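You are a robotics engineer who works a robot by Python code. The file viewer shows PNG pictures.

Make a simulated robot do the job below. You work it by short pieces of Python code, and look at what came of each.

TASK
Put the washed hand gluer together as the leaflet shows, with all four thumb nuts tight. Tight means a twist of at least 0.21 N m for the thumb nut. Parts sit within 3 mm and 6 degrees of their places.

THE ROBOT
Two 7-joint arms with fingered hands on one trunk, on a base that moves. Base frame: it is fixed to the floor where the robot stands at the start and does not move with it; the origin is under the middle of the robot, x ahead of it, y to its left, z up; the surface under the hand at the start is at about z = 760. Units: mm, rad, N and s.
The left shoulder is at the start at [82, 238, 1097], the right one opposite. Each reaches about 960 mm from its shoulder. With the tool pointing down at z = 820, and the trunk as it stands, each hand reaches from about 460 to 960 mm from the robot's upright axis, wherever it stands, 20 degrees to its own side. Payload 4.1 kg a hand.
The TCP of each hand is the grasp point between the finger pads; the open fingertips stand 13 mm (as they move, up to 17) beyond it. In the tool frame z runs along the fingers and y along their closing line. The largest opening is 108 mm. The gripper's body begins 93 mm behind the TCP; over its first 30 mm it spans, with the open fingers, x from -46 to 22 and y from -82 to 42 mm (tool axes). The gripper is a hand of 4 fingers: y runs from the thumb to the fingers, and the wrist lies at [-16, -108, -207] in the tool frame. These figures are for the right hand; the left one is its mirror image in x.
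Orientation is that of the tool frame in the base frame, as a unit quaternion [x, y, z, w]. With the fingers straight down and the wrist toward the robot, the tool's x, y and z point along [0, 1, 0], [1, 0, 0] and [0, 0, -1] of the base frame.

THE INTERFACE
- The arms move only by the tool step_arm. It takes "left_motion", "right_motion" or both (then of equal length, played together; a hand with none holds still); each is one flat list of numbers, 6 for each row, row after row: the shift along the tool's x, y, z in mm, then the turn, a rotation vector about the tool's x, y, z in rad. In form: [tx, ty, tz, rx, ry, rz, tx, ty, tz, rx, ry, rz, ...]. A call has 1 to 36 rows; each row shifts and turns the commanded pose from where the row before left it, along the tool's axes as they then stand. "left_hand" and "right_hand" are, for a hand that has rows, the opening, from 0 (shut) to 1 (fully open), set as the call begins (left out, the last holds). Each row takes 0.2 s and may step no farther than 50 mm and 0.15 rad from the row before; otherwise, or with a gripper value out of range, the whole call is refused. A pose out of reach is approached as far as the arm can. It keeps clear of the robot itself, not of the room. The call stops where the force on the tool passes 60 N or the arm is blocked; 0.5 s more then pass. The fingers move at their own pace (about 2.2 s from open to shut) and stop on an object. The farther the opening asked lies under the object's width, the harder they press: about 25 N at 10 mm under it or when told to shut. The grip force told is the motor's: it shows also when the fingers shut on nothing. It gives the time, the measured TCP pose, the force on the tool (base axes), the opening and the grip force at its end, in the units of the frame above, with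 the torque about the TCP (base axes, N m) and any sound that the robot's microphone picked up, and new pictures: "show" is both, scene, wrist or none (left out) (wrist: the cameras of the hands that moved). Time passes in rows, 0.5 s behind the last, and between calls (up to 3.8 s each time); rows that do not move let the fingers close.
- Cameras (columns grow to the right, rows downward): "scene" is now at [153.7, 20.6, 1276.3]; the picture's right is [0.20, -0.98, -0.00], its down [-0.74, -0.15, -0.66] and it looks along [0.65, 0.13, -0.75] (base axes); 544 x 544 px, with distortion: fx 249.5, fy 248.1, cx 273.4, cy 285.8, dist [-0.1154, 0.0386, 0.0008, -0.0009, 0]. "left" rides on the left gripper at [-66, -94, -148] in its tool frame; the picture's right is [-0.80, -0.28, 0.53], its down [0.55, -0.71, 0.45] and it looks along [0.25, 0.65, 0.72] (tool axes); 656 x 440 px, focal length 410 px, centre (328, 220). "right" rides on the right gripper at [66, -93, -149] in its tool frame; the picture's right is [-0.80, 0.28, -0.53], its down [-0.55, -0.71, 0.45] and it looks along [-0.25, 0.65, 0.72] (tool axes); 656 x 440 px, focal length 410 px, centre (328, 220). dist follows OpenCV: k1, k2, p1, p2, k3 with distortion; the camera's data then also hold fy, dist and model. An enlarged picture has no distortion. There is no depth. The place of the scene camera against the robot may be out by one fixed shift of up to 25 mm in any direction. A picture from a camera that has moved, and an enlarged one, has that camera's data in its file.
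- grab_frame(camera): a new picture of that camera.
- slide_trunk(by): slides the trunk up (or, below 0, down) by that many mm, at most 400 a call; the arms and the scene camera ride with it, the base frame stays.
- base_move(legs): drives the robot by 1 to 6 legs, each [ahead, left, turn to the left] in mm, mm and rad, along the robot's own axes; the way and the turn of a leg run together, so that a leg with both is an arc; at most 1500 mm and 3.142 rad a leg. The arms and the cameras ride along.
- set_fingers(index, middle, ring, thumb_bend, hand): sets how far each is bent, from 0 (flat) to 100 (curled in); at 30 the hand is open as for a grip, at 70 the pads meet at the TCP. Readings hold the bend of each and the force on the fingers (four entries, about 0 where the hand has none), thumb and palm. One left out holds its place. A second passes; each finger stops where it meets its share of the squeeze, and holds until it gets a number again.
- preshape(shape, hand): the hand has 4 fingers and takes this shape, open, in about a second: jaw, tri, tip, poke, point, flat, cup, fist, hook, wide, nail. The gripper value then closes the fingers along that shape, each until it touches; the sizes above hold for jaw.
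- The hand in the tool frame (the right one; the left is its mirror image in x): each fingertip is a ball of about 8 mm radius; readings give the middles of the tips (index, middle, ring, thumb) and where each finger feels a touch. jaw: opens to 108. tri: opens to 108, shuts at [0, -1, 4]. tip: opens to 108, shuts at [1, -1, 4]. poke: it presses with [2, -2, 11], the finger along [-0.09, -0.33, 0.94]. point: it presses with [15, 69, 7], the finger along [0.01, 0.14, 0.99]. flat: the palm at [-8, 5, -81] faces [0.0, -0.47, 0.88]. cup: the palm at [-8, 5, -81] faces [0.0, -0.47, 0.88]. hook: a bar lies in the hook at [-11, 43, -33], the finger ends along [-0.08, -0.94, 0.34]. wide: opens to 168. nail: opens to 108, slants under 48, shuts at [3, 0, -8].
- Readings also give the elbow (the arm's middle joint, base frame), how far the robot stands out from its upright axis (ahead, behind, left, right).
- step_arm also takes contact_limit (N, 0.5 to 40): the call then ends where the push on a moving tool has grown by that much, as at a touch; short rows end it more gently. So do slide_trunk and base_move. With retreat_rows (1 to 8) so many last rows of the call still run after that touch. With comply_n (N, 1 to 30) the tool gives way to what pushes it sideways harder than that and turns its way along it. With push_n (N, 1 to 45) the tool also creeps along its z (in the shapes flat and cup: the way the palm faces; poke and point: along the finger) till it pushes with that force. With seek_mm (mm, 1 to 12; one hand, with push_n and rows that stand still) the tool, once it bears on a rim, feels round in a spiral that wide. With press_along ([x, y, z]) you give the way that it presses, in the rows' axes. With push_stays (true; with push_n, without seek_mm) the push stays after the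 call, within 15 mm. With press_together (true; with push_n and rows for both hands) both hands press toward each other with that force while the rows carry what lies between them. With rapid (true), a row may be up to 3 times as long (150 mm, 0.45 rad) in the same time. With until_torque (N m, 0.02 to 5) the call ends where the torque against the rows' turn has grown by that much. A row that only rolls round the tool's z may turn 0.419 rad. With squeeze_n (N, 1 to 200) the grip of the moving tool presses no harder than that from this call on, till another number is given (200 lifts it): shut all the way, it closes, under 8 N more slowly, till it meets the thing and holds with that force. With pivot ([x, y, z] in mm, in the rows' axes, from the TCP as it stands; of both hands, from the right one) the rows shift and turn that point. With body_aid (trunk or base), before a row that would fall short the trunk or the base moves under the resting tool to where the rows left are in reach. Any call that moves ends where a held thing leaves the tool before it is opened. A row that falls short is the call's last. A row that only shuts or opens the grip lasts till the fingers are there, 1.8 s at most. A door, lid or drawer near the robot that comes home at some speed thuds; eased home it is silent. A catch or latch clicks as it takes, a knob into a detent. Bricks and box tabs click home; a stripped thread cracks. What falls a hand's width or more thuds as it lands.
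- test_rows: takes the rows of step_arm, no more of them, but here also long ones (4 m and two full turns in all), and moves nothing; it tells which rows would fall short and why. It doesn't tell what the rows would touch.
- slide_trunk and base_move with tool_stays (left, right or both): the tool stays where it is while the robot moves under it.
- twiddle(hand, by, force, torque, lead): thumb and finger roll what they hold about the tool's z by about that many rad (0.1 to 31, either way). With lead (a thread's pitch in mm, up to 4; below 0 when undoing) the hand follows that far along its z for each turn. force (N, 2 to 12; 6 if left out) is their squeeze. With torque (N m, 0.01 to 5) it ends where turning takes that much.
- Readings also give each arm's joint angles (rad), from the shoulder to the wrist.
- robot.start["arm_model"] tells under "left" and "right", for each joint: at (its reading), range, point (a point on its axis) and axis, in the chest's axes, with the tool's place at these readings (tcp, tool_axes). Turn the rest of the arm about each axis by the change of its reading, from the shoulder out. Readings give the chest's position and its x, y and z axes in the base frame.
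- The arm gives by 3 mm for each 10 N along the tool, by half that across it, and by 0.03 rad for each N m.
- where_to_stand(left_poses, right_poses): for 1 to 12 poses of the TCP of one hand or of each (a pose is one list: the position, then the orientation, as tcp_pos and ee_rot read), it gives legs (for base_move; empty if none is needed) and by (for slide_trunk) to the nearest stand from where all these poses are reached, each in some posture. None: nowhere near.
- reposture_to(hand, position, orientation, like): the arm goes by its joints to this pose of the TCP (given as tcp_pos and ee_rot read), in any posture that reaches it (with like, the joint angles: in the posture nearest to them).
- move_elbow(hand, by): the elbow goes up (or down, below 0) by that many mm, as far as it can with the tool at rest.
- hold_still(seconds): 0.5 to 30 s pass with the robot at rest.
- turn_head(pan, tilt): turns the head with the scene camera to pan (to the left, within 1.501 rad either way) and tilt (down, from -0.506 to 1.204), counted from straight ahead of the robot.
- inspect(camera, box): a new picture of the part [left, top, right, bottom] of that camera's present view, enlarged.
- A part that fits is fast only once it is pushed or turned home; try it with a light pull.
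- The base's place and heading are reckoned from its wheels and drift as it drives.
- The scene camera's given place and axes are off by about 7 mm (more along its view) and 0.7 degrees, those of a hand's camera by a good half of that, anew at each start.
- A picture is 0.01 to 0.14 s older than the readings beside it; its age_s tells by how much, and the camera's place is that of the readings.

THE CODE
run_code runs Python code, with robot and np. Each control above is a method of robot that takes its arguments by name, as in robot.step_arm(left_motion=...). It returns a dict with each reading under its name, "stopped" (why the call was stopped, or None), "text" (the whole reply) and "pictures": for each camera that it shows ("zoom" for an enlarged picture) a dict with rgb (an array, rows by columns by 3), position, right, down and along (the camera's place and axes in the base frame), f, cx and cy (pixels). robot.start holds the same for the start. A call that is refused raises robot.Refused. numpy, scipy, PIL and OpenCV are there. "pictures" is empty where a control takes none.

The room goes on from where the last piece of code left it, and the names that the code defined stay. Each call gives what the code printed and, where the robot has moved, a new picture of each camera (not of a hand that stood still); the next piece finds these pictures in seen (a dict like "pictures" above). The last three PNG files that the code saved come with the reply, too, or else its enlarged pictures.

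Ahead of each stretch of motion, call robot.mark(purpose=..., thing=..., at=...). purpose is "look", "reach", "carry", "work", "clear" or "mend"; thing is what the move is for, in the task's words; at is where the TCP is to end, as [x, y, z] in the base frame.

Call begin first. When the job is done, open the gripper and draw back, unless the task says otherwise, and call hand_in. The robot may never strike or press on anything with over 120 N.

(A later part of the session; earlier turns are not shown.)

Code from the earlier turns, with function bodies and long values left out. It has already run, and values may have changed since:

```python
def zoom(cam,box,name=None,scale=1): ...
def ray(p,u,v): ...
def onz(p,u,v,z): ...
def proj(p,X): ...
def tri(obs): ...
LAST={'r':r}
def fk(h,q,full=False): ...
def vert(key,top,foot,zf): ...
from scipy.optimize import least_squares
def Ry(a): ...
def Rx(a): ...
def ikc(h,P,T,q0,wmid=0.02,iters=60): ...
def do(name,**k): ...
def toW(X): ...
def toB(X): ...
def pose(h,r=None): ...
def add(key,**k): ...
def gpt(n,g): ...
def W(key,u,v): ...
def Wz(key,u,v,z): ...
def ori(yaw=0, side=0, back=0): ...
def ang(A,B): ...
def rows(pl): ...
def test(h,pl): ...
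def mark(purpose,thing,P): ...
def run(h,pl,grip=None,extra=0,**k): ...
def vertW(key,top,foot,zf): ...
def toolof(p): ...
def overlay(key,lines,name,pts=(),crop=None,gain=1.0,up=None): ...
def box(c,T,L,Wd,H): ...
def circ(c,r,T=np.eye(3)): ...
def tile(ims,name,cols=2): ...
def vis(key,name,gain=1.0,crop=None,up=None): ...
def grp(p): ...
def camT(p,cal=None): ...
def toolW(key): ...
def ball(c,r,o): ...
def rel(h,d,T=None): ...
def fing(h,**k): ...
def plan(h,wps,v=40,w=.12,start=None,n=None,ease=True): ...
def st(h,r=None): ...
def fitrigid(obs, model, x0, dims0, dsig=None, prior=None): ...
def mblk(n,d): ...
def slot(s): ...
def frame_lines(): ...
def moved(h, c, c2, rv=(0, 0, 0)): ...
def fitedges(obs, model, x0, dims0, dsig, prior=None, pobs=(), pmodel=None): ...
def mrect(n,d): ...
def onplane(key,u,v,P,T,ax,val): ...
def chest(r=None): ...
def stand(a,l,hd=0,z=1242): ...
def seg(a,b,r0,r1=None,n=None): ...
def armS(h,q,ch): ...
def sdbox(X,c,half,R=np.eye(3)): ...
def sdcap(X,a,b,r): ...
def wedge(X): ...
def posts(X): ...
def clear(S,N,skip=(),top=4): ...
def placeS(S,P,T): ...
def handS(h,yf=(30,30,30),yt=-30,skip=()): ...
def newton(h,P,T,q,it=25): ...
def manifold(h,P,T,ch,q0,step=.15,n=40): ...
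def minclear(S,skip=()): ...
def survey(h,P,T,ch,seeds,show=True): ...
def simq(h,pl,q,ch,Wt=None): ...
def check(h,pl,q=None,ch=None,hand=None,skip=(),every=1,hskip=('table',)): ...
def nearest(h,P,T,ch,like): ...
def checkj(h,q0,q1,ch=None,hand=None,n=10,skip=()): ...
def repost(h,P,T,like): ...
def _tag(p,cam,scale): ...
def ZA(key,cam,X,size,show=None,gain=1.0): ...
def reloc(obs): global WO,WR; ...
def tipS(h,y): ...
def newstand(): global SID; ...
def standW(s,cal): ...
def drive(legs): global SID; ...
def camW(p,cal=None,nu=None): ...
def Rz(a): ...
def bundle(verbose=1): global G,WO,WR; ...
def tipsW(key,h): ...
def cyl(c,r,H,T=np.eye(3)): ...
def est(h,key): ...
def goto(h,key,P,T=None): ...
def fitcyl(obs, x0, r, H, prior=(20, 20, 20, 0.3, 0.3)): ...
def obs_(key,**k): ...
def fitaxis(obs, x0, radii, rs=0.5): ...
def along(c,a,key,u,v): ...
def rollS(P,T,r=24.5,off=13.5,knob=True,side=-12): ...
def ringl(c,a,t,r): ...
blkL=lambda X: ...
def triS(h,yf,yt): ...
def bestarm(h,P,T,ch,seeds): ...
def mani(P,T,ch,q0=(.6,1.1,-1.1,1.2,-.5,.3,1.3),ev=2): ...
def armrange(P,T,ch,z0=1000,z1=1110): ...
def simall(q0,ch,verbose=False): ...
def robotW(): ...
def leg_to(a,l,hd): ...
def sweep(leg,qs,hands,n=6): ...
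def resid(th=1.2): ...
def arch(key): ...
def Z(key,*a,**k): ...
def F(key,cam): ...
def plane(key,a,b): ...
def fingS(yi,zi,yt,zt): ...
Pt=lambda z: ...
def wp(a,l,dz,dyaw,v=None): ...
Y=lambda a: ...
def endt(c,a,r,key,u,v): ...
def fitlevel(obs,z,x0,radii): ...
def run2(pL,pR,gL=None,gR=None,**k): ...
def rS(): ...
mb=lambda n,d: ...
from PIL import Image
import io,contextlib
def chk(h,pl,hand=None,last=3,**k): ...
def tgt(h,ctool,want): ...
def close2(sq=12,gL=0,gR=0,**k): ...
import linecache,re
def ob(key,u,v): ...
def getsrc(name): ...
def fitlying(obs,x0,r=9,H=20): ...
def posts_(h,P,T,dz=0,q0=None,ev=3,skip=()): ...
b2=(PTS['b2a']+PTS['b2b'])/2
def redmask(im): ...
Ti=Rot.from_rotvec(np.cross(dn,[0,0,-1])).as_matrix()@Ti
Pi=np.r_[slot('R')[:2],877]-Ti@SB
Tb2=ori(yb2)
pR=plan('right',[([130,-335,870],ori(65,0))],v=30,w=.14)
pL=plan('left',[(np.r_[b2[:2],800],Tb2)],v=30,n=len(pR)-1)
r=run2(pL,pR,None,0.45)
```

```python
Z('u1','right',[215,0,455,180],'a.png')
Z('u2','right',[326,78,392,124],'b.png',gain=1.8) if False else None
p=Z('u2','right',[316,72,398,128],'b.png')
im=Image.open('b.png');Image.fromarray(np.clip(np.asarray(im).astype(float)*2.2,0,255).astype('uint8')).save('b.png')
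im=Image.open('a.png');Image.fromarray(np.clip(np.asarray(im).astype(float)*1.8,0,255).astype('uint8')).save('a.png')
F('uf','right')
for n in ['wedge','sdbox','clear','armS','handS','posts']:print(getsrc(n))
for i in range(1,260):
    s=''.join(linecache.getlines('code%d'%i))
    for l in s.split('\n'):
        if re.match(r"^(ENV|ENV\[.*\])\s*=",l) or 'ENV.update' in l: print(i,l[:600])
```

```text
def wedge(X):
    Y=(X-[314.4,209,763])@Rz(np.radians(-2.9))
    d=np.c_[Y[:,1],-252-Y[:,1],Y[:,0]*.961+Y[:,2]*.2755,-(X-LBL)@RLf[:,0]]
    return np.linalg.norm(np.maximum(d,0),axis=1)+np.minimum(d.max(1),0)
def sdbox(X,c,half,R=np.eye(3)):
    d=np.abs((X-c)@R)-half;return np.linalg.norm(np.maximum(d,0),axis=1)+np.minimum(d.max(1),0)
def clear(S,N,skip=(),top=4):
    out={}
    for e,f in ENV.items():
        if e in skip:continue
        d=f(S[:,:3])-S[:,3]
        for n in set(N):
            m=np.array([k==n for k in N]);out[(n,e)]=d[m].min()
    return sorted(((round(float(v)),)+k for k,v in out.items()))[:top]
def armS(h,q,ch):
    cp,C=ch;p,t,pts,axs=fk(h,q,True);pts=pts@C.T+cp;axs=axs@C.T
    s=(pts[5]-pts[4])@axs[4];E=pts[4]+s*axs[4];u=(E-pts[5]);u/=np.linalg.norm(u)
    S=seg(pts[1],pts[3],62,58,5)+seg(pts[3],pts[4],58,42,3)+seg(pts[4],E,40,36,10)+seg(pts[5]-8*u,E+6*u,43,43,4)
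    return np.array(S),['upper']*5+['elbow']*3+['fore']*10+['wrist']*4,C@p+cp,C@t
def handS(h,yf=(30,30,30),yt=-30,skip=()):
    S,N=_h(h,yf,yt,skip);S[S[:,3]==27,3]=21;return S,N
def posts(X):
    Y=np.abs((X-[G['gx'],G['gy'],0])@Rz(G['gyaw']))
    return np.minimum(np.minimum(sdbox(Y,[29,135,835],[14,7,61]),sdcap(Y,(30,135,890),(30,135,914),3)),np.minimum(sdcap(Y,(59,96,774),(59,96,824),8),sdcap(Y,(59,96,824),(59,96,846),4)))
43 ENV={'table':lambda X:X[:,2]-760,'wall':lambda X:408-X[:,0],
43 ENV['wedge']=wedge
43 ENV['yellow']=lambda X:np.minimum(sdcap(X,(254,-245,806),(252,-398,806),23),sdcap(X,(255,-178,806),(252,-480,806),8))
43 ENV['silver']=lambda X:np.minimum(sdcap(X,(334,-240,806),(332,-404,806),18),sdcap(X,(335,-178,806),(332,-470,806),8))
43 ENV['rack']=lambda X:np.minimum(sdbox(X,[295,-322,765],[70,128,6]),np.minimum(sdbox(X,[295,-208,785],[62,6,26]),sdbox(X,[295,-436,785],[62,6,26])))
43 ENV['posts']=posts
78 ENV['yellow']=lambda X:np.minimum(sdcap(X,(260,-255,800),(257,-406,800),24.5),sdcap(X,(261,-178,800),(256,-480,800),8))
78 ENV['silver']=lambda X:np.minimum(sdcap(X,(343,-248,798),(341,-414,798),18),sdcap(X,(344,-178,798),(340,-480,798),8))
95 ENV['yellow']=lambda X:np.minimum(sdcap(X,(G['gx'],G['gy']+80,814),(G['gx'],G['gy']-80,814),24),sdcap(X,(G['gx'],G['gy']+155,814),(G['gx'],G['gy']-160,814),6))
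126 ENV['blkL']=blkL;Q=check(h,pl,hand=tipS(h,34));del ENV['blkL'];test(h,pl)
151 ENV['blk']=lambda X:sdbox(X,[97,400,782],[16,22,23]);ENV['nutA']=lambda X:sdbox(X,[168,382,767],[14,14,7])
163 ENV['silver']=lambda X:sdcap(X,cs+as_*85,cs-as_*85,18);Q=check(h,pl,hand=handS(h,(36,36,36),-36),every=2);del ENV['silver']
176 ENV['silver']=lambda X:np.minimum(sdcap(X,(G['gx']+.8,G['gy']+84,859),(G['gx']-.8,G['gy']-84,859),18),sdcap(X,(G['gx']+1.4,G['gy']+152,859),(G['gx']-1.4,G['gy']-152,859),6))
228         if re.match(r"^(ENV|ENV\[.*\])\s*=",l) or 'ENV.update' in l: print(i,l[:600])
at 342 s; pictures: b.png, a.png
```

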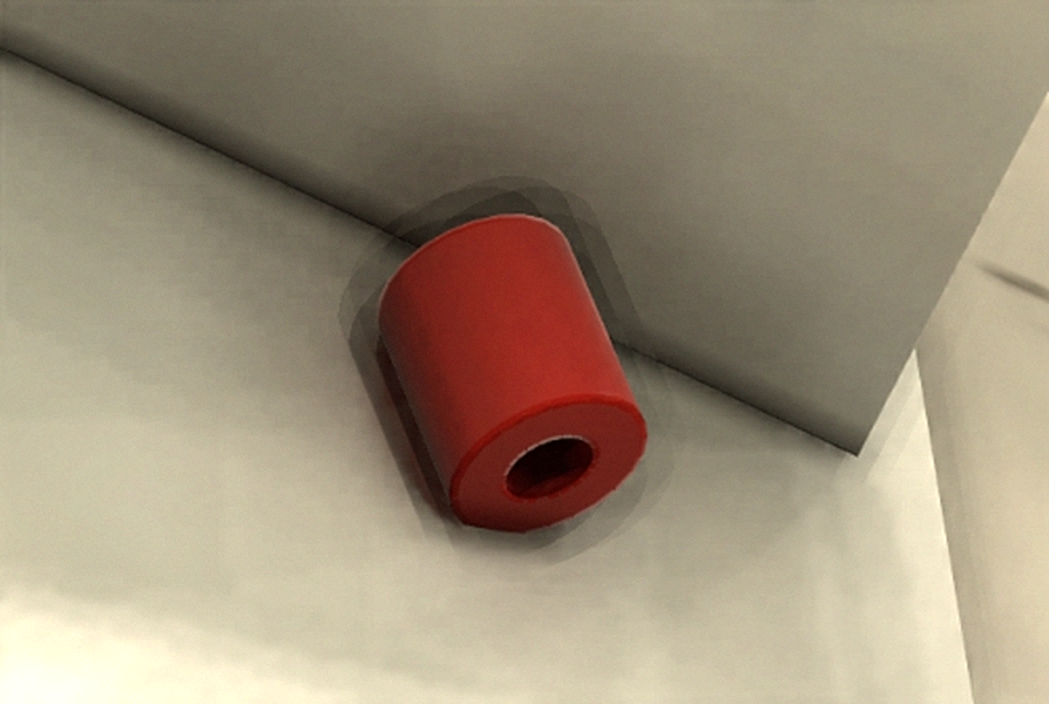

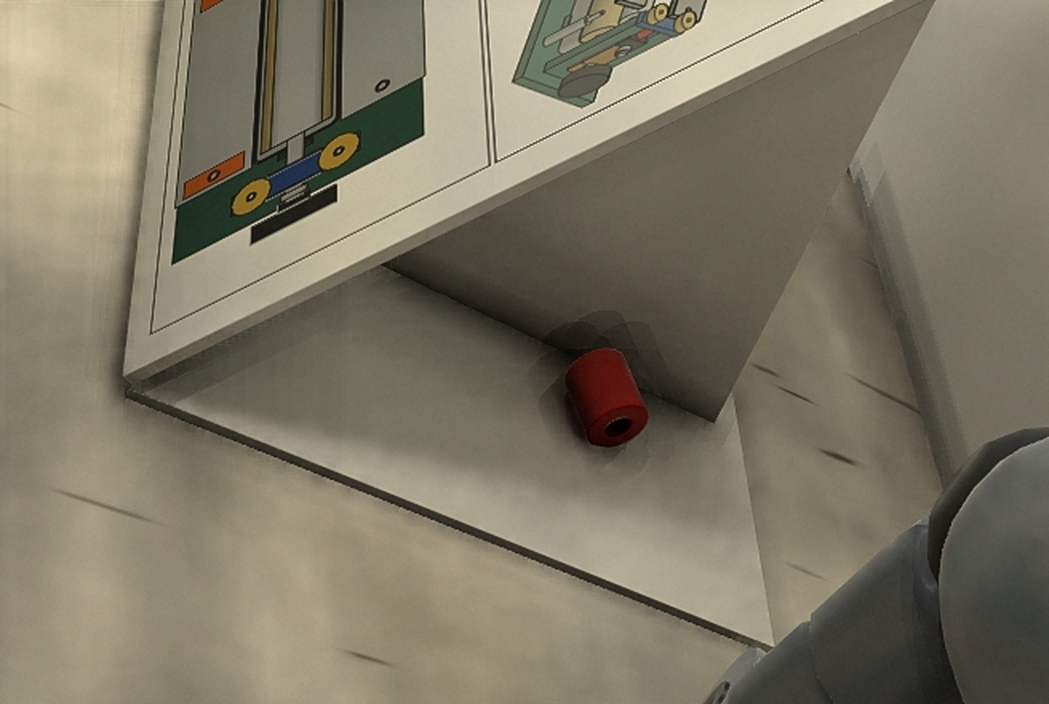

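```python
add('uf',p1a=(222,228),nut1=(312,258))
add('b',nut1=(241,410),p1a=(235,518),p1b=(601,563),p2a=(284,847),p2b=(670,799),or1=(734,629),or2=(845,864),nut2=(709,503),stud_RB=(75,515),stud_RF=(92,640))
bundle(0)
for nm,uv,z in [('plate corner front',(126,393),760),('plate edge near rack',(755,652),760),('plate top edge',(755,645),763),('wedge foot rear',(714,421),763),('wedge foot mid',(385,266),763),('plate rear edge',(735,400),763),('plate rear edge2',(772,640),763),('wall',(850,172),760),('wall2',(950,490),760)]:
    print(nm,Wz('u1',*uv,z).round(1))
def fitlying(obs,x0,r=9,H=20,z0=769,zs=2):
    RR=[(ray(*W(k,u,v)),kind) for k,kind,uv in obs for u,v in uv]
    def res(x):
        c0=np.r_[x[:2],x[3]];ax=np.array([np.cos(x[2]),np.sin(x[2]),0]);o=[]
        for (p,d),kind in RR:
            if kind=='side':n=np.cross(d,ax);o.append(abs((c0-p)@n)/np.linalg.norm(n)-r)
            else:
                c=c0+ax*H/2*(1 if kind[-1]=='+' else -1)
                if kind[0]=='h':e=c-p;o+=list(e-d*(e@d))
                else:
                    u=np.cross(ax,[0,0,1]);th=np.linspace(0,2*np.pi,1440);C=c+(r-.3)*(np.outer(np.cos(th),u)+np.outer(np.sin(th),[0,0,1]))-p
                    o.append(np.linalg.norm(C-np.outer(C@d,d),axis=1).min())
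        return np.r_[o,(x[3]-z0)/zs]
    s=least_squares(res,x0,x_scale=[1,1,.1,1]);print(s.x.round(2),np.degrees(s.x[2]),s.fun.round(2));return s.x
X=Wz('u2',510,370,772);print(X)
xl=fitlying([('u2','side',[(382,340),(445,490),(570,245),(630,385)]),('u2','h-',[(550,467)]),('u2','r-',[(647,435),(520,532),(452,497),(590,399),(610,497),(500,425)]),('u2','r+',[(510,214),(440,237),(390,280),(552,225)])],[X[0],X[1],np.pi/2,772],z0=772,zs=.5)
s=''.join(linecache.getlines('code43'));i=s.find('LBL');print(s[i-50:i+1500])
```

```text
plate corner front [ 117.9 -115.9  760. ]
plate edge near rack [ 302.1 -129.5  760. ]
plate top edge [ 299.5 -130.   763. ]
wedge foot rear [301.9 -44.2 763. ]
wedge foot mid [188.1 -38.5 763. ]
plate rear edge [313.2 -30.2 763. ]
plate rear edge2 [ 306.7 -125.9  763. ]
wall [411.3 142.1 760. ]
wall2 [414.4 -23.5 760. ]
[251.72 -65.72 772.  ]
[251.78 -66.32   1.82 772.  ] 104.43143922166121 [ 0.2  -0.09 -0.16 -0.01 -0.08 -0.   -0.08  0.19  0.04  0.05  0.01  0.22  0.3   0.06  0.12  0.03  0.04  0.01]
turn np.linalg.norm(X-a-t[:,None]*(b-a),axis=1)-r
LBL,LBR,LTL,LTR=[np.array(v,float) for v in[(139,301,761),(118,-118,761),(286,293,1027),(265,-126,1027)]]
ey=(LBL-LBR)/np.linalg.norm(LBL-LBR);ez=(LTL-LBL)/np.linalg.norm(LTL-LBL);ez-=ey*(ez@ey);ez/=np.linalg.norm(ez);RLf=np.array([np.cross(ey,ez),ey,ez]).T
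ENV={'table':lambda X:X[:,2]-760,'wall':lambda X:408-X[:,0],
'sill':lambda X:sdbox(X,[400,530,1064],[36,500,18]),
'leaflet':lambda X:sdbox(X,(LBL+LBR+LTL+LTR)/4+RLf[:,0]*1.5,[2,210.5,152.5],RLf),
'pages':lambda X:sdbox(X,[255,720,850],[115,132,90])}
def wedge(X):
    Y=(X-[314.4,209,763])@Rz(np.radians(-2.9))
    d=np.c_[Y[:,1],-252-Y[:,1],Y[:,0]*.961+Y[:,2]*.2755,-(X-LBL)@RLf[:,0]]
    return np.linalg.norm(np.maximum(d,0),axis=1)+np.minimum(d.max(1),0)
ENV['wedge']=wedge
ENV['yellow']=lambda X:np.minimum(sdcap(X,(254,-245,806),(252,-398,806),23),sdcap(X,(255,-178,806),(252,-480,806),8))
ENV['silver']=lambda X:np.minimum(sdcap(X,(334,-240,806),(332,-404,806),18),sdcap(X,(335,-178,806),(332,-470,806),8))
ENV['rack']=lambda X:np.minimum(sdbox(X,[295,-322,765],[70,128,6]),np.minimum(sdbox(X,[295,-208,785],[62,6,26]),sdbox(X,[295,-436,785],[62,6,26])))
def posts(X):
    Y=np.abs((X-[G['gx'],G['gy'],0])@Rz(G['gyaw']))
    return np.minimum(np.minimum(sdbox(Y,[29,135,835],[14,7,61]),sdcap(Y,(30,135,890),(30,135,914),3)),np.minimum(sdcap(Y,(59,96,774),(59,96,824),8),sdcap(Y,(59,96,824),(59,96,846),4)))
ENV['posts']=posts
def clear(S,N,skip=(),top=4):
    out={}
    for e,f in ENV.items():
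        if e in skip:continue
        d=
at 342 s; pictures: none, as the robot has not moved
```

```python
ywS=np.degrees(xl[2])-90;axl=np.array([np.cos(xl[2]),np.sin(xl[2]),0]);cL=np.r_[xl[:2],772.]
H28,HN28=tipS('right',28)
for sd in (-35,-40,-45,-50):
    Tp=ori(ywS,sd);Pp=cL-axl*1+[0,0,2]-Tp@[0.5,-1,3.3]
    print(sd,Pp.round(1),clear(placeS(H28,Pp,Tp),HN28,('table',),5))
Tp=ori(ywS,-42);Pp=cL+[0,0,2]-Tp@[0.5,-1,3.3]
for dz in (0,-60,-120,-180):
    print('dz',dz);_=posts_('right',Pp,Tp,dz,q0=[.6,1.05,-.94,1.26,2.4,-.48,-.3],ev=5)
print(toW([*LAST['r']['robot x, y, heading'][:2],0]),LAST['r']['stands out'])
print(getsrc('triS'));print(getsrc('tipS'))
```

```text
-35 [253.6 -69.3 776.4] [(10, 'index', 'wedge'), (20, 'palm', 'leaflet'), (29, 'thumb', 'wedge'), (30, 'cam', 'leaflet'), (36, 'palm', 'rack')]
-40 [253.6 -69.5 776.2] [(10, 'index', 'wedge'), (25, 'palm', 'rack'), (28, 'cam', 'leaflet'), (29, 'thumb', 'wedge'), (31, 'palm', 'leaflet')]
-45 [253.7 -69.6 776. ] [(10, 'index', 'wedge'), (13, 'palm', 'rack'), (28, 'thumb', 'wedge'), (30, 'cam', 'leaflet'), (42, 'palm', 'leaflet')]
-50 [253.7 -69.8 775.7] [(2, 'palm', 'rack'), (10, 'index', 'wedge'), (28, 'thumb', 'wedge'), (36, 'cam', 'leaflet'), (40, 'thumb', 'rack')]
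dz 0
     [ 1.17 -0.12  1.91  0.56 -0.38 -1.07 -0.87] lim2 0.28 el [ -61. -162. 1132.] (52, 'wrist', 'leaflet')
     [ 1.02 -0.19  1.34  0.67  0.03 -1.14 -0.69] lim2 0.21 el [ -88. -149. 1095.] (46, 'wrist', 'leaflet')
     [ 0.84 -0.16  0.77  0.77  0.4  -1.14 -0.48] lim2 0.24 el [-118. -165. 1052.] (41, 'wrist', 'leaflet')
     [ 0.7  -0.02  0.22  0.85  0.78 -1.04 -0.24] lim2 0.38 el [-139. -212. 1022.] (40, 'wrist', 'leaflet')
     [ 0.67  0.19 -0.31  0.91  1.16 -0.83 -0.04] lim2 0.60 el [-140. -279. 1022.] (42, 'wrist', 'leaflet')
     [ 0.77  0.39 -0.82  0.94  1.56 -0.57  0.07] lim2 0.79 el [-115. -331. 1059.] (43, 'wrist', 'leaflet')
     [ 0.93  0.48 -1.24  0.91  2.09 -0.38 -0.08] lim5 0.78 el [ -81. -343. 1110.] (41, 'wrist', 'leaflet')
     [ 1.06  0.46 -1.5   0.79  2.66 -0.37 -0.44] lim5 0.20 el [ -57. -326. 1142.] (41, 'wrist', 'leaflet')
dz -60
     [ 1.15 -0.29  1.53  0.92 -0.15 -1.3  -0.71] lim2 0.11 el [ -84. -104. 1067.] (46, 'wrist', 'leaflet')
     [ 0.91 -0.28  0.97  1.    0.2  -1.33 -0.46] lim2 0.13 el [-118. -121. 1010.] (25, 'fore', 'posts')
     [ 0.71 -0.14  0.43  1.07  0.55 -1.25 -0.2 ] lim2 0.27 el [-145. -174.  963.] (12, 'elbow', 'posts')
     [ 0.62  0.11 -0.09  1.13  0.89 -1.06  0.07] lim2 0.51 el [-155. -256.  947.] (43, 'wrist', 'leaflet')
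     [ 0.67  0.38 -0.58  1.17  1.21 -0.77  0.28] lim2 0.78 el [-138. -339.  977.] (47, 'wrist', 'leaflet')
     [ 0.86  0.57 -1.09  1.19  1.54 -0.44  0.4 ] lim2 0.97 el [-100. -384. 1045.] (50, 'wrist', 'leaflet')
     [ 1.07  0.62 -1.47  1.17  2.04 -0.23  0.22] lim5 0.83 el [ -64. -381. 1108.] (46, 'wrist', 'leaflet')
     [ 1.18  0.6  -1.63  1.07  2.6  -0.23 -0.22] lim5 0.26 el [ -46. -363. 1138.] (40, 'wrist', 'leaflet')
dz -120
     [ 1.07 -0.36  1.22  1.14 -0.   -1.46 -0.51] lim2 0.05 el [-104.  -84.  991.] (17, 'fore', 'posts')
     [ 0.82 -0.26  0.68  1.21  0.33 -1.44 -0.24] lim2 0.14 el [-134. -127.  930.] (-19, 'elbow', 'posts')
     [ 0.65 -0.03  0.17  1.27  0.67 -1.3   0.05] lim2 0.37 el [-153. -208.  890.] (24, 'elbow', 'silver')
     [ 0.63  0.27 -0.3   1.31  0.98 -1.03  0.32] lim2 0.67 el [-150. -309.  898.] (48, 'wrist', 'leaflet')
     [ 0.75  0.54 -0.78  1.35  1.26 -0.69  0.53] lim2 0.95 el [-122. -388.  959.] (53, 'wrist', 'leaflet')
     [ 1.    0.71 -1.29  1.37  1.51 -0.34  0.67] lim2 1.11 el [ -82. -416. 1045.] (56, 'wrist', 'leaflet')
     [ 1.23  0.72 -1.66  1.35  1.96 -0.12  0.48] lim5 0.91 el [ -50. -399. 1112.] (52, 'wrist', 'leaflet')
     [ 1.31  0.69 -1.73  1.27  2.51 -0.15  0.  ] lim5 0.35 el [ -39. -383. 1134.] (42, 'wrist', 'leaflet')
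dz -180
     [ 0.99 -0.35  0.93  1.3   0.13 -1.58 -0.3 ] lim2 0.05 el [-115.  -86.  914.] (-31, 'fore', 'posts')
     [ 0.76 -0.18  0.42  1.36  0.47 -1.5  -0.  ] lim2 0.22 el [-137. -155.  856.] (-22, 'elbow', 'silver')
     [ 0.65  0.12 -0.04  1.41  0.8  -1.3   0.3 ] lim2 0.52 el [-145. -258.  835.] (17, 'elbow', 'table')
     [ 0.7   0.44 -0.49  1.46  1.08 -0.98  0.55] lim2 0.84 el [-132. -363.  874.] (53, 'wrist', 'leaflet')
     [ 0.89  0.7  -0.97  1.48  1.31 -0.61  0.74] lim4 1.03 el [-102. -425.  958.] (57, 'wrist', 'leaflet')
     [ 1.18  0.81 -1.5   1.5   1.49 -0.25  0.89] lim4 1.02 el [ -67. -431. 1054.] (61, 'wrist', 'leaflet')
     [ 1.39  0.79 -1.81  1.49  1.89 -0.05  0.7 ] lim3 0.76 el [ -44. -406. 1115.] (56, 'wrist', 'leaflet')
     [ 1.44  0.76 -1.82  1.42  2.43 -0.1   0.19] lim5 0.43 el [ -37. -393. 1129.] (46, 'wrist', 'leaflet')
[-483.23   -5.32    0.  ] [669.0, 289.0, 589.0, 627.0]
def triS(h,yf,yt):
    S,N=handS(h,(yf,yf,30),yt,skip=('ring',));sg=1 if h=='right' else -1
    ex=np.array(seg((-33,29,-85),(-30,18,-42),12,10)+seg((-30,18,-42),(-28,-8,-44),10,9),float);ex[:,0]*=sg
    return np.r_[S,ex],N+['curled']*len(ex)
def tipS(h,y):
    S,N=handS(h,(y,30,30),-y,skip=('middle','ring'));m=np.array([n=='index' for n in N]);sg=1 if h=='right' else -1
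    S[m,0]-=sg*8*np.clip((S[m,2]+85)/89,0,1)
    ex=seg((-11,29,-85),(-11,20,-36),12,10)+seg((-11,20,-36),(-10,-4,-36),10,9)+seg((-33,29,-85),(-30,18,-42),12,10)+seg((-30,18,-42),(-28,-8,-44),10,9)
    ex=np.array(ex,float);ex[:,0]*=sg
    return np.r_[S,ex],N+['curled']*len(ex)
at 342 s; pictures: none, as the robot has not moved
```

```python
Tp=ori(ywS,-38);Pp=cL-axl*4.5+[0,0,2.5]-Tp@[0.5,-1,3.3];print(Pp)
Ph=Pp+[2,-10,18]
pl=plan('right',[([215,-215,865],ori(35,-25)),([252,-125,822],Tp,25),(Ph,Tp,14)],v=30,w=.13)
b=io.StringIO()
with contextlib.redirect_stdout(b): q1=check('right',pl,hand=tipS('right',27))
print(b.getvalue())
Td=ori(75,48);Pd=np.array([15,-290,760+14.5])-Td@[0.5,-1,3.3]
pl2=plan('right',[(Pp+[0,-12,12],Tp,16),([238,-135,803],ori(25,-27)),([165,-205,803],ori(48,0)),([60,-270,795],ori(70,35)),(Pd+[0,0,5],Td)],v=32,w=.145,start=(Pp,Tp))
b=io.StringIO()
with contextlib.redirect_stdout(b): q2=check('right',pl2,q=q1[-1],hand=tipS('right',15),hskip=())
print(b.getvalue())
test('right',pl+pl2[::2]+[pl2[-1]])
```

```text
[254.48 -72.78 776.79]
0 [ 128. -337.  869.] [ 0.77  1.18 -1.09  1.69  1.72 -0.71 -0.7 ] lim4 0.82 el [-201. -560. 1213.] (255, 'wrist', 'rack') (120, 'index', 'rack') 
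1 [ 137. -327.  869.] [ 0.79  1.14 -1.1   1.65  1.74 -0.72 -0.66] lim4 0.86 el [-191. -553. 1209.] (249, 'wrist', 'rack') (114, 'index', 'rack') 
2 [ 153. -308.  869.] [ 0.82  1.09 -1.1   1.59  1.75 -0.73 -0.57] lim4 0.92 el [-175. -539. 1201.] (238, 'wrist', 'rack') (103, 'index', 'rack') 
3 [ 171. -285.  868.] [ 0.84  1.03 -1.1   1.52  1.77 -0.73 -0.47] lim4 0.99 el [-158. -523. 1192.] (220, 'wrist', 'wall') (78, 'index', 'rack') 
4 [ 187. -262.  867.] [ 0.87  0.97 -1.1   1.45  1.79 -0.73 -0.36] lim4 1.06 el [-143. -506. 1185.] (204, 'wrist', 'wall') (58, 'index', 'rack') 
5 [ 202. -238.  866.] [ 0.89  0.91 -1.11  1.39  1.8  -0.72 -0.25] lim5 1.06 el [-130. -489. 1178.] (190, 'wrist', 'wall') (46, 'index', 'rack') 
6 [ 215. -214.  865.] [ 0.91  0.86 -1.12  1.34  1.8  -0.69 -0.14] lim5 1.06 el [-118. -473. 1172.] (178, 'wrist', 'leaflet') (43, 'index', 'rack') 
7 [ 227. -193.  860.] [ 0.91  0.82 -1.13  1.31  1.78 -0.63 -0.04] lim5 1.08 el [-113. -461. 1164.] (161, 'wrist', 'leaflet') (44, 'index', 'rack') 
8 [ 237. -172.  850.] [ 0.91  0.78 -1.14  1.28  1.76 -0.57  0.06] lim5 1.10 el [-108. -447. 1154.] (144, 'wrist', 'leaflet') (36, 'thumb', 'rack') 
9 [ 245. -152.  838.] [ 0.9   0.73 -1.16  1.25  1.73 -0.5   0.15] lim5 1.13 el [-104. -433. 1143.] (125, 'wrist', 'leaflet') (37, 'curled', 'rack') 
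10 [ 251. -132.  826.] [ 0.9   0.69 -1.2   1.22  1.69 -0.42  0.27] lim2 1.09 el [-102. -420. 1133.] (108, 'wrist', 'leaflet') (30, 'curled', 'rack') 
11 [ 253. -119.  818.] [ 0.9   0.66 -1.22  1.2   1.66 -0.38  0.33] lim2 1.06 el [ -99. -411. 1128.] (97, 'wrist', 'leaflet') (33, 'curled', 'rack') 
12 [ 255. -107.  811.] [ 0.9   0.63 -1.22  1.17  1.65 -0.37  0.33] lim2 1.03 el [ -96. -399. 1123.] (85, 'wrist', 'leaflet') (35, 'thumb', 'leaflet') 
13 [256. -95. 803.] [ 0.9   0.59 -1.23  1.14  1.65 -0.36  0.33] lim2 1.00 el [ -93. -388. 1118.] (73, 'wrist', 'leaflet') (35, 'thumb', 'leaflet') 
14 [256. -87. 798.] [ 0.9   0.57 -1.23  1.12  1.65 -0.36  0.32] lim2 0.97 el [ -92. -379. 1114.] (65, 'wrist', 'leaflet') (27, 'index', 'wedge') 
15 [256. -83. 795.] [ 0.9   0.56 -1.23  1.11  1.64 -0.36  0.32] lim2 0.96 el [ -91. -375. 1112.] (61, 'wrist', 'leaflet') (23, 'index', 'wedge') 

0 [254. -73. 777.] [ 0.9   0.56 -1.23  1.11  1.64 -0.36  0.32] lim2 0.96 el [ -91. -375. 1112.] (61, 'wrist', 'leaflet') (4, 'thumb', 'table') SHORT
1 [254. -77. 782.] [ 0.91  0.58 -1.23  1.13  1.64 -0.36  0.34] lim2 0.98 el [ -92. -381. 1116.] (67, 'wrist', 'leaflet') (10, 'thumb', 'table') SHORT
2 [254. -88. 790.] [ 0.91  0.61 -1.23  1.15  1.64 -0.37  0.33] lim2 1.01 el [ -92. -391. 1122.] (76, 'wrist', 'leaflet') (18, 'thumb', 'table') SHORT
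3 [ 249. -111.  799.] [ 0.93  0.66 -1.24  1.2   1.64 -0.43  0.26] lim2 1.06 el [ -92. -407. 1136.] (92, 'wrist', 'leaflet') (27, 'thumb', 'table') SHORT
4 [ 237. -137.  803.] [ 0.94  0.72 -1.27  1.27  1.6  -0.47  0.2 ] lim2 1.12 el [ -95. -425. 1150.] (111, 'wrist', 'leaflet') (20, 'curled', 'rack') SHORT
5 [ 224. -156.  803.] [ 0.95  0.78 -1.32  1.36  1.51 -0.46  0.19] lim4 1.16 el [-102. -443. 1161.] (129, 'wrist', 'leaflet') (15, 'curled', 'rack') SHORT
6 [ 207. -172.  803.] [ 0.95  0.83 -1.37  1.45  1.37 -0.45  0.21] lim4 1.06 el [-110. -461. 1170.] (144, 'wrist', 'posts') (17, 'curled', 'rack') SHORT
7 [ 189. -187.  803.] [ 0.93  0.89 -1.4   1.55  1.21 -0.45  0.25] lim4 0.96 el [-122. -479. 1175.] (138, 'wrist', 'posts') (21, 'curled', 'rack') SHORT
8 [ 170. -201.  803.] [ 0.9   0.94 -1.41  1.64  1.05 -0.47  0.27] lim4 0.87 el [-135. -495. 1178.] (135, 'wrist', 'posts') (31, 'index', 'table') SHORT
9 [ 152. -215.  803.] [ 0.83  0.98 -1.39  1.73  0.83 -0.48  0.3 ] lim4 0.79 el [-158. -513. 1172.] (137, 'wrist', 'posts') (31, 'index', 'table') SHORT
10 [ 132. -229.  802.] [ 0.74  1.03 -1.35  1.8   0.61 -0.48  0.31] lim4 0.71 el [-186. -530. 1161.] (145, 'wrist', 'posts') (30, 'index', 'table') SHORT
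11 [ 112. -241.  801.] [ 0.63  1.06 -1.3   1.86  0.41 -0.48  0.3 ] lim4 0.65 el [-216. -544. 1149.] (149, 'wrist', 'posts') (29, 'index', 'table') SHORT
12 [  91. -254.  799.] [ 0.51  1.08 -1.24  1.9   0.21 -0.46  0.28] lim4 0.61 el [-248. -556. 1138.] (161, 'wrist', 'posts') (27, 'index', 'table') SHORT
13 [  69. -266.  796.] [ 0.39  1.1  -1.17  1.93  0.01 -0.44  0.25] lim4 0.58 el [-284. -565. 1126.] (151, 'wrist', 'table') (24, 'index', 'table') SHORT
14 [  44. -277.  792.] [ 0.21  1.09 -1.05  1.93 -0.22 -0.38  0.23] lim4 0.58 el [-333. -567. 1106.] (127, 'wrist', 'table') (20, 'index', 'table') SHORT
15 [  23. -285.  785.] [ 0.04  1.04 -0.92  1.91 -0.4  -0.3   0.2 ] lim4 0.61 el [-380. -561. 1084.] (105, 'wrist', 'table') (14, 'index', 'table') SHORT
16 [  13. -288.  782.] [-0.04  1.   -0.84  1.89 -0.48 -0.25  0.18] lim4 0.62 el [-403. -555. 1074.] (94, 'wrist', 'table') (11, 'index', 'table') SHORT

25 rows: every row is in reach
right fingertips at the last pose, as now bent (base frame): [[701.0, -124.0, 780.0], [673.0, -165.0, 824.0], [678.0, -167.0, 843.0], [713.0, -188.0, 783.0]]
at 342 s; pictures: scene
```

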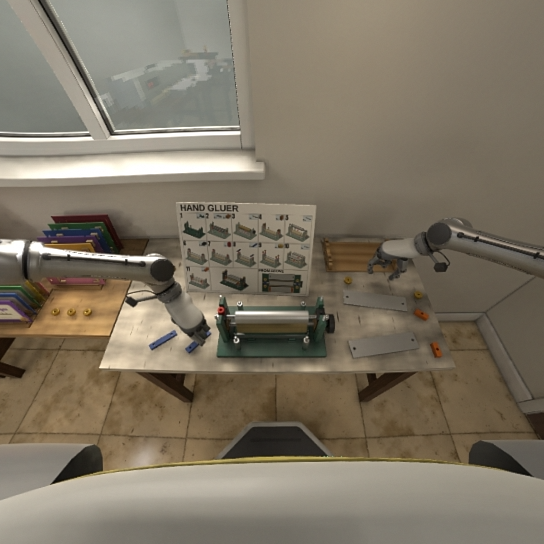

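```python
mark('mend','fallen red sleeve',Pp)
r=run('right',pl[:11],grip=0.34)
pl_=plan('right',[(Ph,Tp)],v=5,ease=False)
r=run('right',pl_,contact_limit=3)
print(r['right_fingertips'])
ZA('b','right',cL,110,'a.png',gain=2)
Z('bw','right',[0,0,656,440],'b.png',gain=1.6)
```

```text
right t 344.8 P [ 252.05 -132.42  826.4 ] F [-0.81  0.15  0.2 ] M [-0.   -0.01  0.01] w 40.3 grip 0.0 ff [0.0, 0.0, 0.1, 0.1, 0.0, 0.1]
   q [0.901, 0.7, -1.19, 1.248, 1.653, -0.422, 0.314] elbow [-102.64 -423.72 1130.8 ] chest z 1293.1
   err [ 1.35 -0.54  0.44] rot deg [-0.26  0.1  -0.2 ]
    ["right joints allow a turn about the tool's z of: [0.0, 0.0]"]
right t 348.1 P [255.73 -82.51 795.7 ] F [-0.24  0.44 -0.1 ] M [ 0.01 -0.02 -0.03] w 40.3 grip 0.0 ff [0.0, 0.0, 0.0, 0.0, 0.0, 0.0]
   q [0.906, 0.574, -1.241, 1.141, 1.599, -0.347, 0.375] elbow [ -90.86 -379.67 1110.7 ] chest z 1293.8
   err [-0.75  0.27  0.91] rot deg [-0.27 -0.02  0.2 ]
    ["right joints allow a turn about the tool's z of: [0.0, 0.0]"]
[[0.6, 27.4, 4.5], [-9.6, -4.2, -51.1], [-26.8, -8.4, -59.4], [-2.6, -26.0, 2.9]]
at 348 s; pictures: scene, right, a.png, b.png
```

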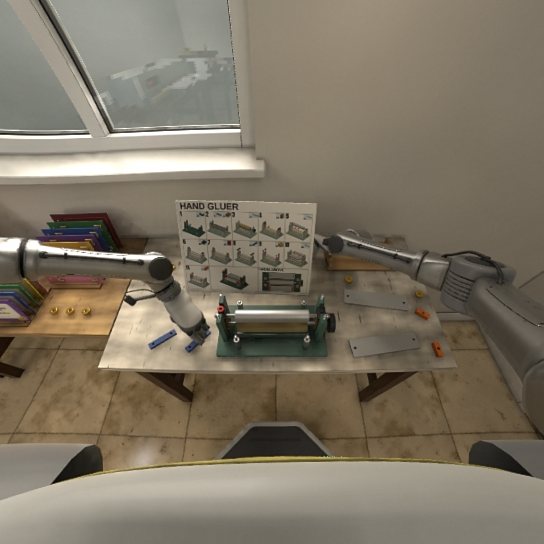

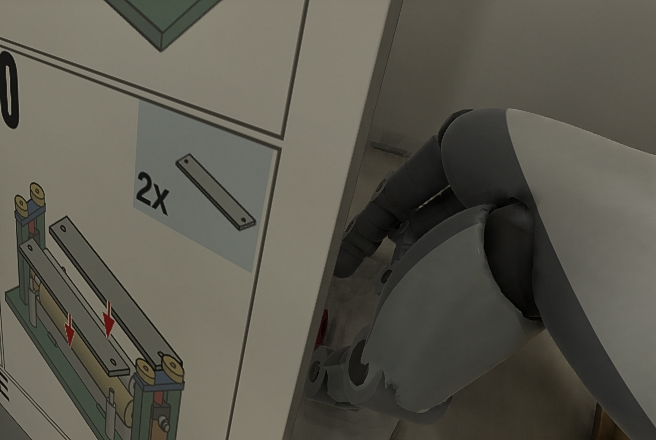

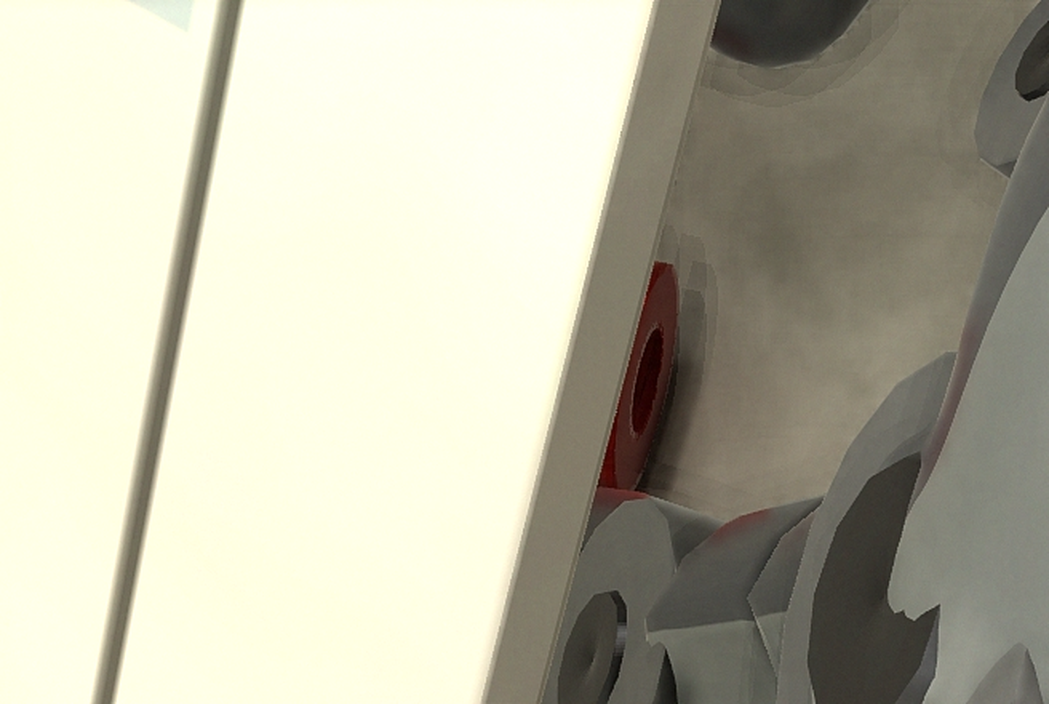

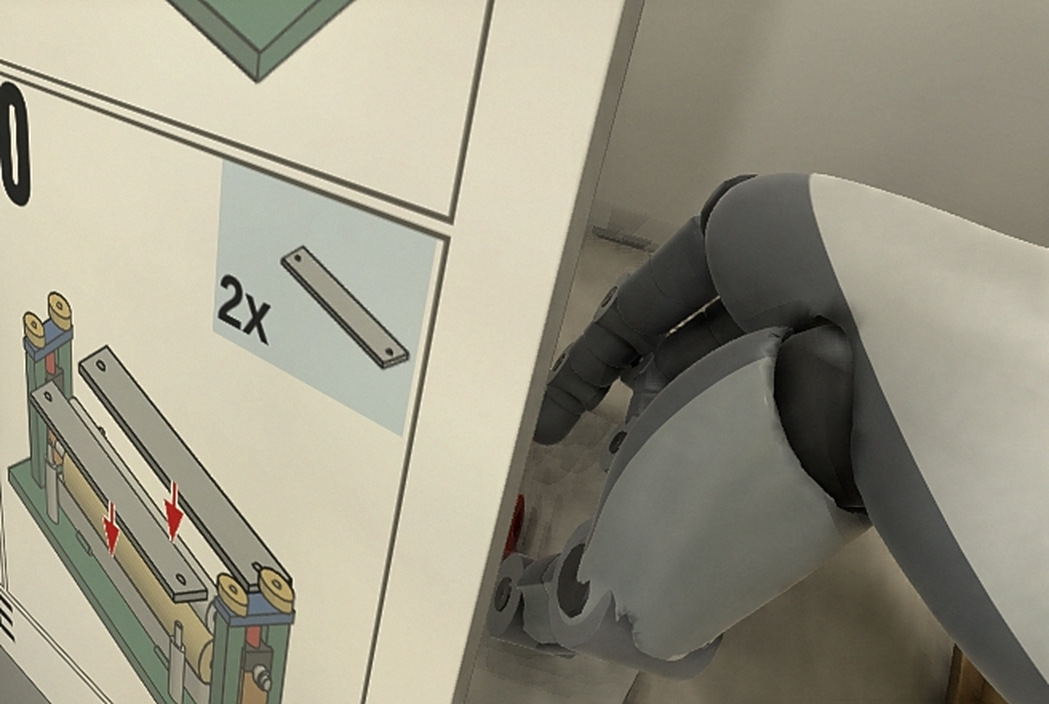

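```python
Xe=Wz('b',648,381,772);print('end',Xe,'expected',cL-10*axl)
xl2=fitlying([('b','h-',[(648,381)]),('b','r-',[(677,310),(667,395),(645,475),(674,270),(617,450),(630,365)]),('b','side',[(658,262)])],xl,z0=772,zs=.3)
P,T=toolW('b');print(P,pose('right')[0])
H,HN=tipS('right',27)
print(clear(placeS(H,Pp,Tp),HN,('table',),5))
ZA('s','scene',[200,-150,900],160,'b.png',gain=1.2)
```

```text
end [254.37 -75.83 772.  ] expected [254.27 -76.01 772.  ]
[251.49 -66.32   1.86 772.  ] 106.59043092523052 [-0.01 -0.06 -0.03  0.05  0.04  0.02  0.1   0.04  0.1  -0.07 -0.  ]
[255.18 -82.98 793.96] [255.73 -82.51 795.7 ]
[(13, 'index', 'wedge'), (28, 'palm', 'rack'), (29, 'cam', 'leaflet'), (29, 'palm', 'leaflet'), (32, 'thumb', 'wedge')]
at 348 s; pictures: b.png
```

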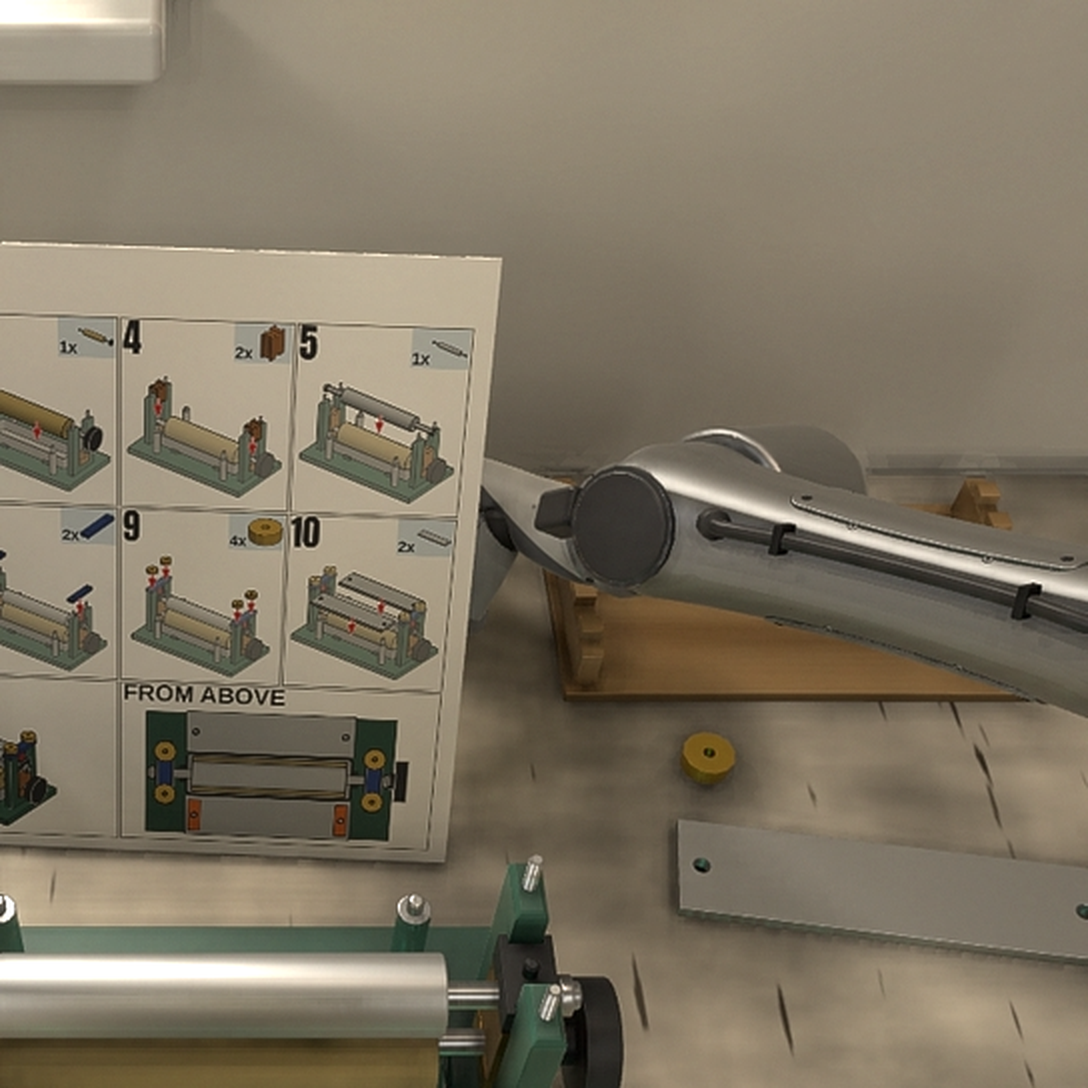

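```python
PR,TRc=pose('right');dS=Pp-toolW('b')[0]
pl_=plan('right',[(PR+dS+[0,0,9],None,5),(PR+dS+[0,0,-3.5],None,2.2)],ease=False)
r=run('right',pl_,grip=0.24,contact_limit=2.5)
print('went',pose('right')[0]-PR,'planned',dS,r['right_fingertips'])
ZA('b','right',cL,110,'a.png',gain=2)
```

```text
STOPPED: stopped in row 9 (right hand): the force on the tool changed by as much as was asked; the commanded pose now lies on the row's line, as far along as the tool got
right t 350.5 P [254.71 -70.19 777.2 ] F [ 0.14 -0.17  0.2 ] M [-0.04 -0.01  0.03] w 25.6 grip 0.0 ff [0.1, 0.0, 0.0, 0.1, 0.2, 0.1]
   q [0.89, 0.52, -1.216, 1.073, 1.621, -0.353, 0.311] elbow [ -94.42 -363.02 1096.3 ] chest z 1293.7
   err [-0.32  2.11  2.17] rot deg [ 0.  0. -0.]
    ["right joints allow a turn about the tool's z of: [0.0, 0.0]", "stopped in row 9 (right hand): the force on the tool changed by as much as was asked; the commanded pose now lies on the row's line, as far along as the tool got"]
went [ -1.02  12.31 -18.5 ] planned [ -0.7   10.2  -17.17] [[-0.8, 21.3, 3.9], [-9.2, -4.8, -50.7], [-26.7, -7.5, -59.4], [-1.5, -20.8, 2.7]]
at 351 s; pictures: scene, right, a.png
```

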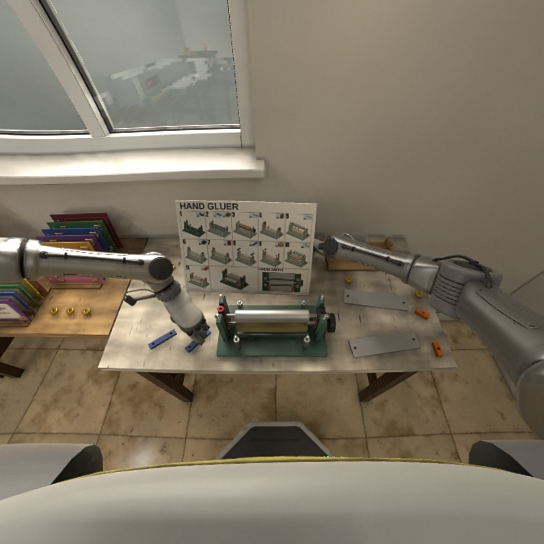

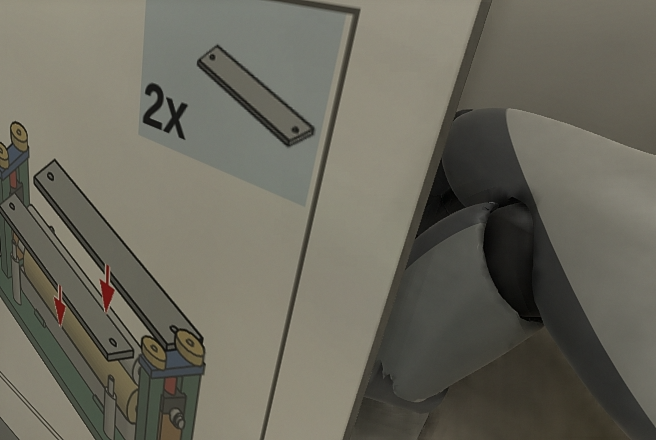

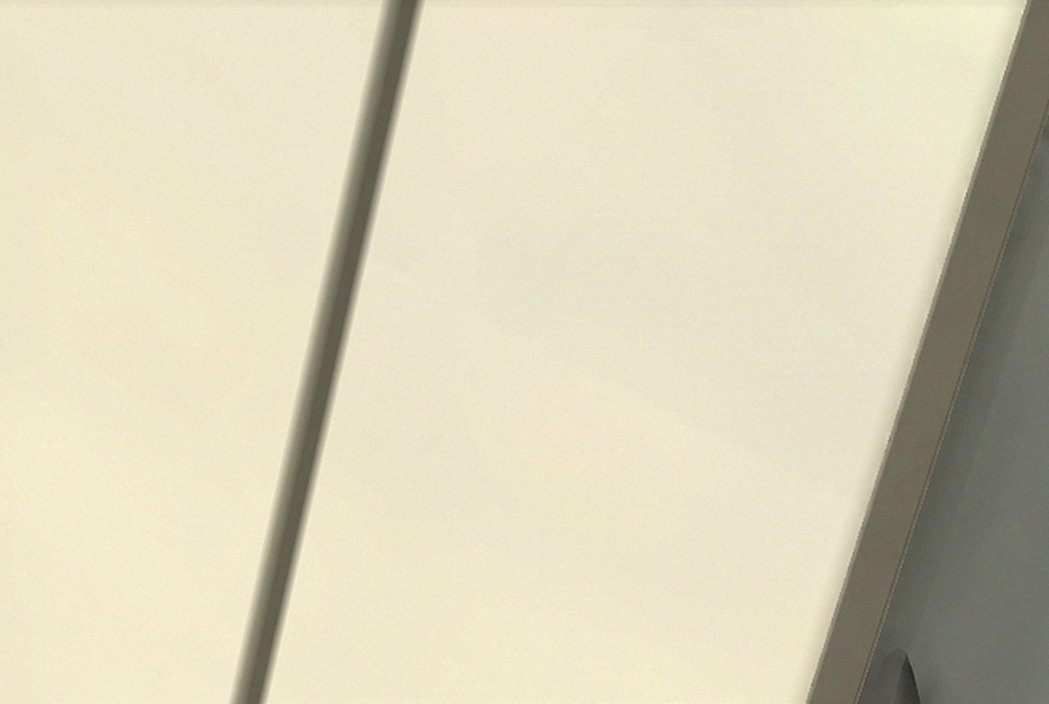

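```python
PR,TRc=pose('right');dn=[float(x) for x in TRc.T@[0,0,-1]]
r=run('right',[pose('right')],extra=3,push_n=2.5,press_along=dn)
print(r['right_fingertips'])
r=run('right',[pose('right')],grip=0,extra=1,squeeze_n=4,push_n=2.5,press_along=dn)
tp=r['right_fingertips'];print(tp, np.linalg.norm(np.array(tp[0])-tp[3]),dn)
```

```text
right t 351.5 P [254.5  -70.65 776.9 ] F [-0.5   0.11  1.8 ] M [-0.03  0.03  0.  ] w 25.6 grip 0.0 ff [0.0, 0.0, 0.1, 0.0, 2.2, 0.0]
   q [0.888, 0.518, -1.213, 1.07, 1.625, -0.356, 0.305] elbow [ -95.43 -361.14 1095.9 ] chest z 1294.5
   right_touch [None, None, None, [-7.4, -22.6, 12.4]]
   err [-0.21 -0.46 -0.3 ] rot deg [0. 0. 0.]
    ["right joints allow a turn about the tool's z of: [0.0, 0.0]"]
[[-0.8, 21.3, 3.9], [-9.2, -4.8, -50.7], [-26.7, -7.5, -59.4], [-1.5, -20.8, 2.7]]
right t 352.8 P [255.23 -70.98 776.4 ] F [-0.51  0.56  1.4 ] M [-0.01  0.04  0.02] w 14.4 grip 3.1 ff [3.3, 0.0, 0.0, 0.0, 4.6, 0.1]
   q [0.887, 0.518, -1.215, 1.072, 1.623, -0.353, 0.307] elbow [ -94.94 -361.03 1095.7 ] chest z 1294.5
   right_touch [[1.3, 8.4, 3.6], None, None, [-2.0, -11.9, 6.8]]
   err [ 0.73 -0.33 -0.5 ] rot deg [0. 0. 0.]
    ["right joints allow a turn about the tool's z of: [0.0, 0.0]"]
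[[1.4, 12.8, 4.2], [-9.3, -3.8, -54.3], [-27.1, -6.4, -63.9], [-0.6, -16.2, 2.9]] 29.09793807127921 [-0.6119366431252591, 0.0008596862145316686, 0.7909063191934943]
at 353 s; pictures: scene, right
```

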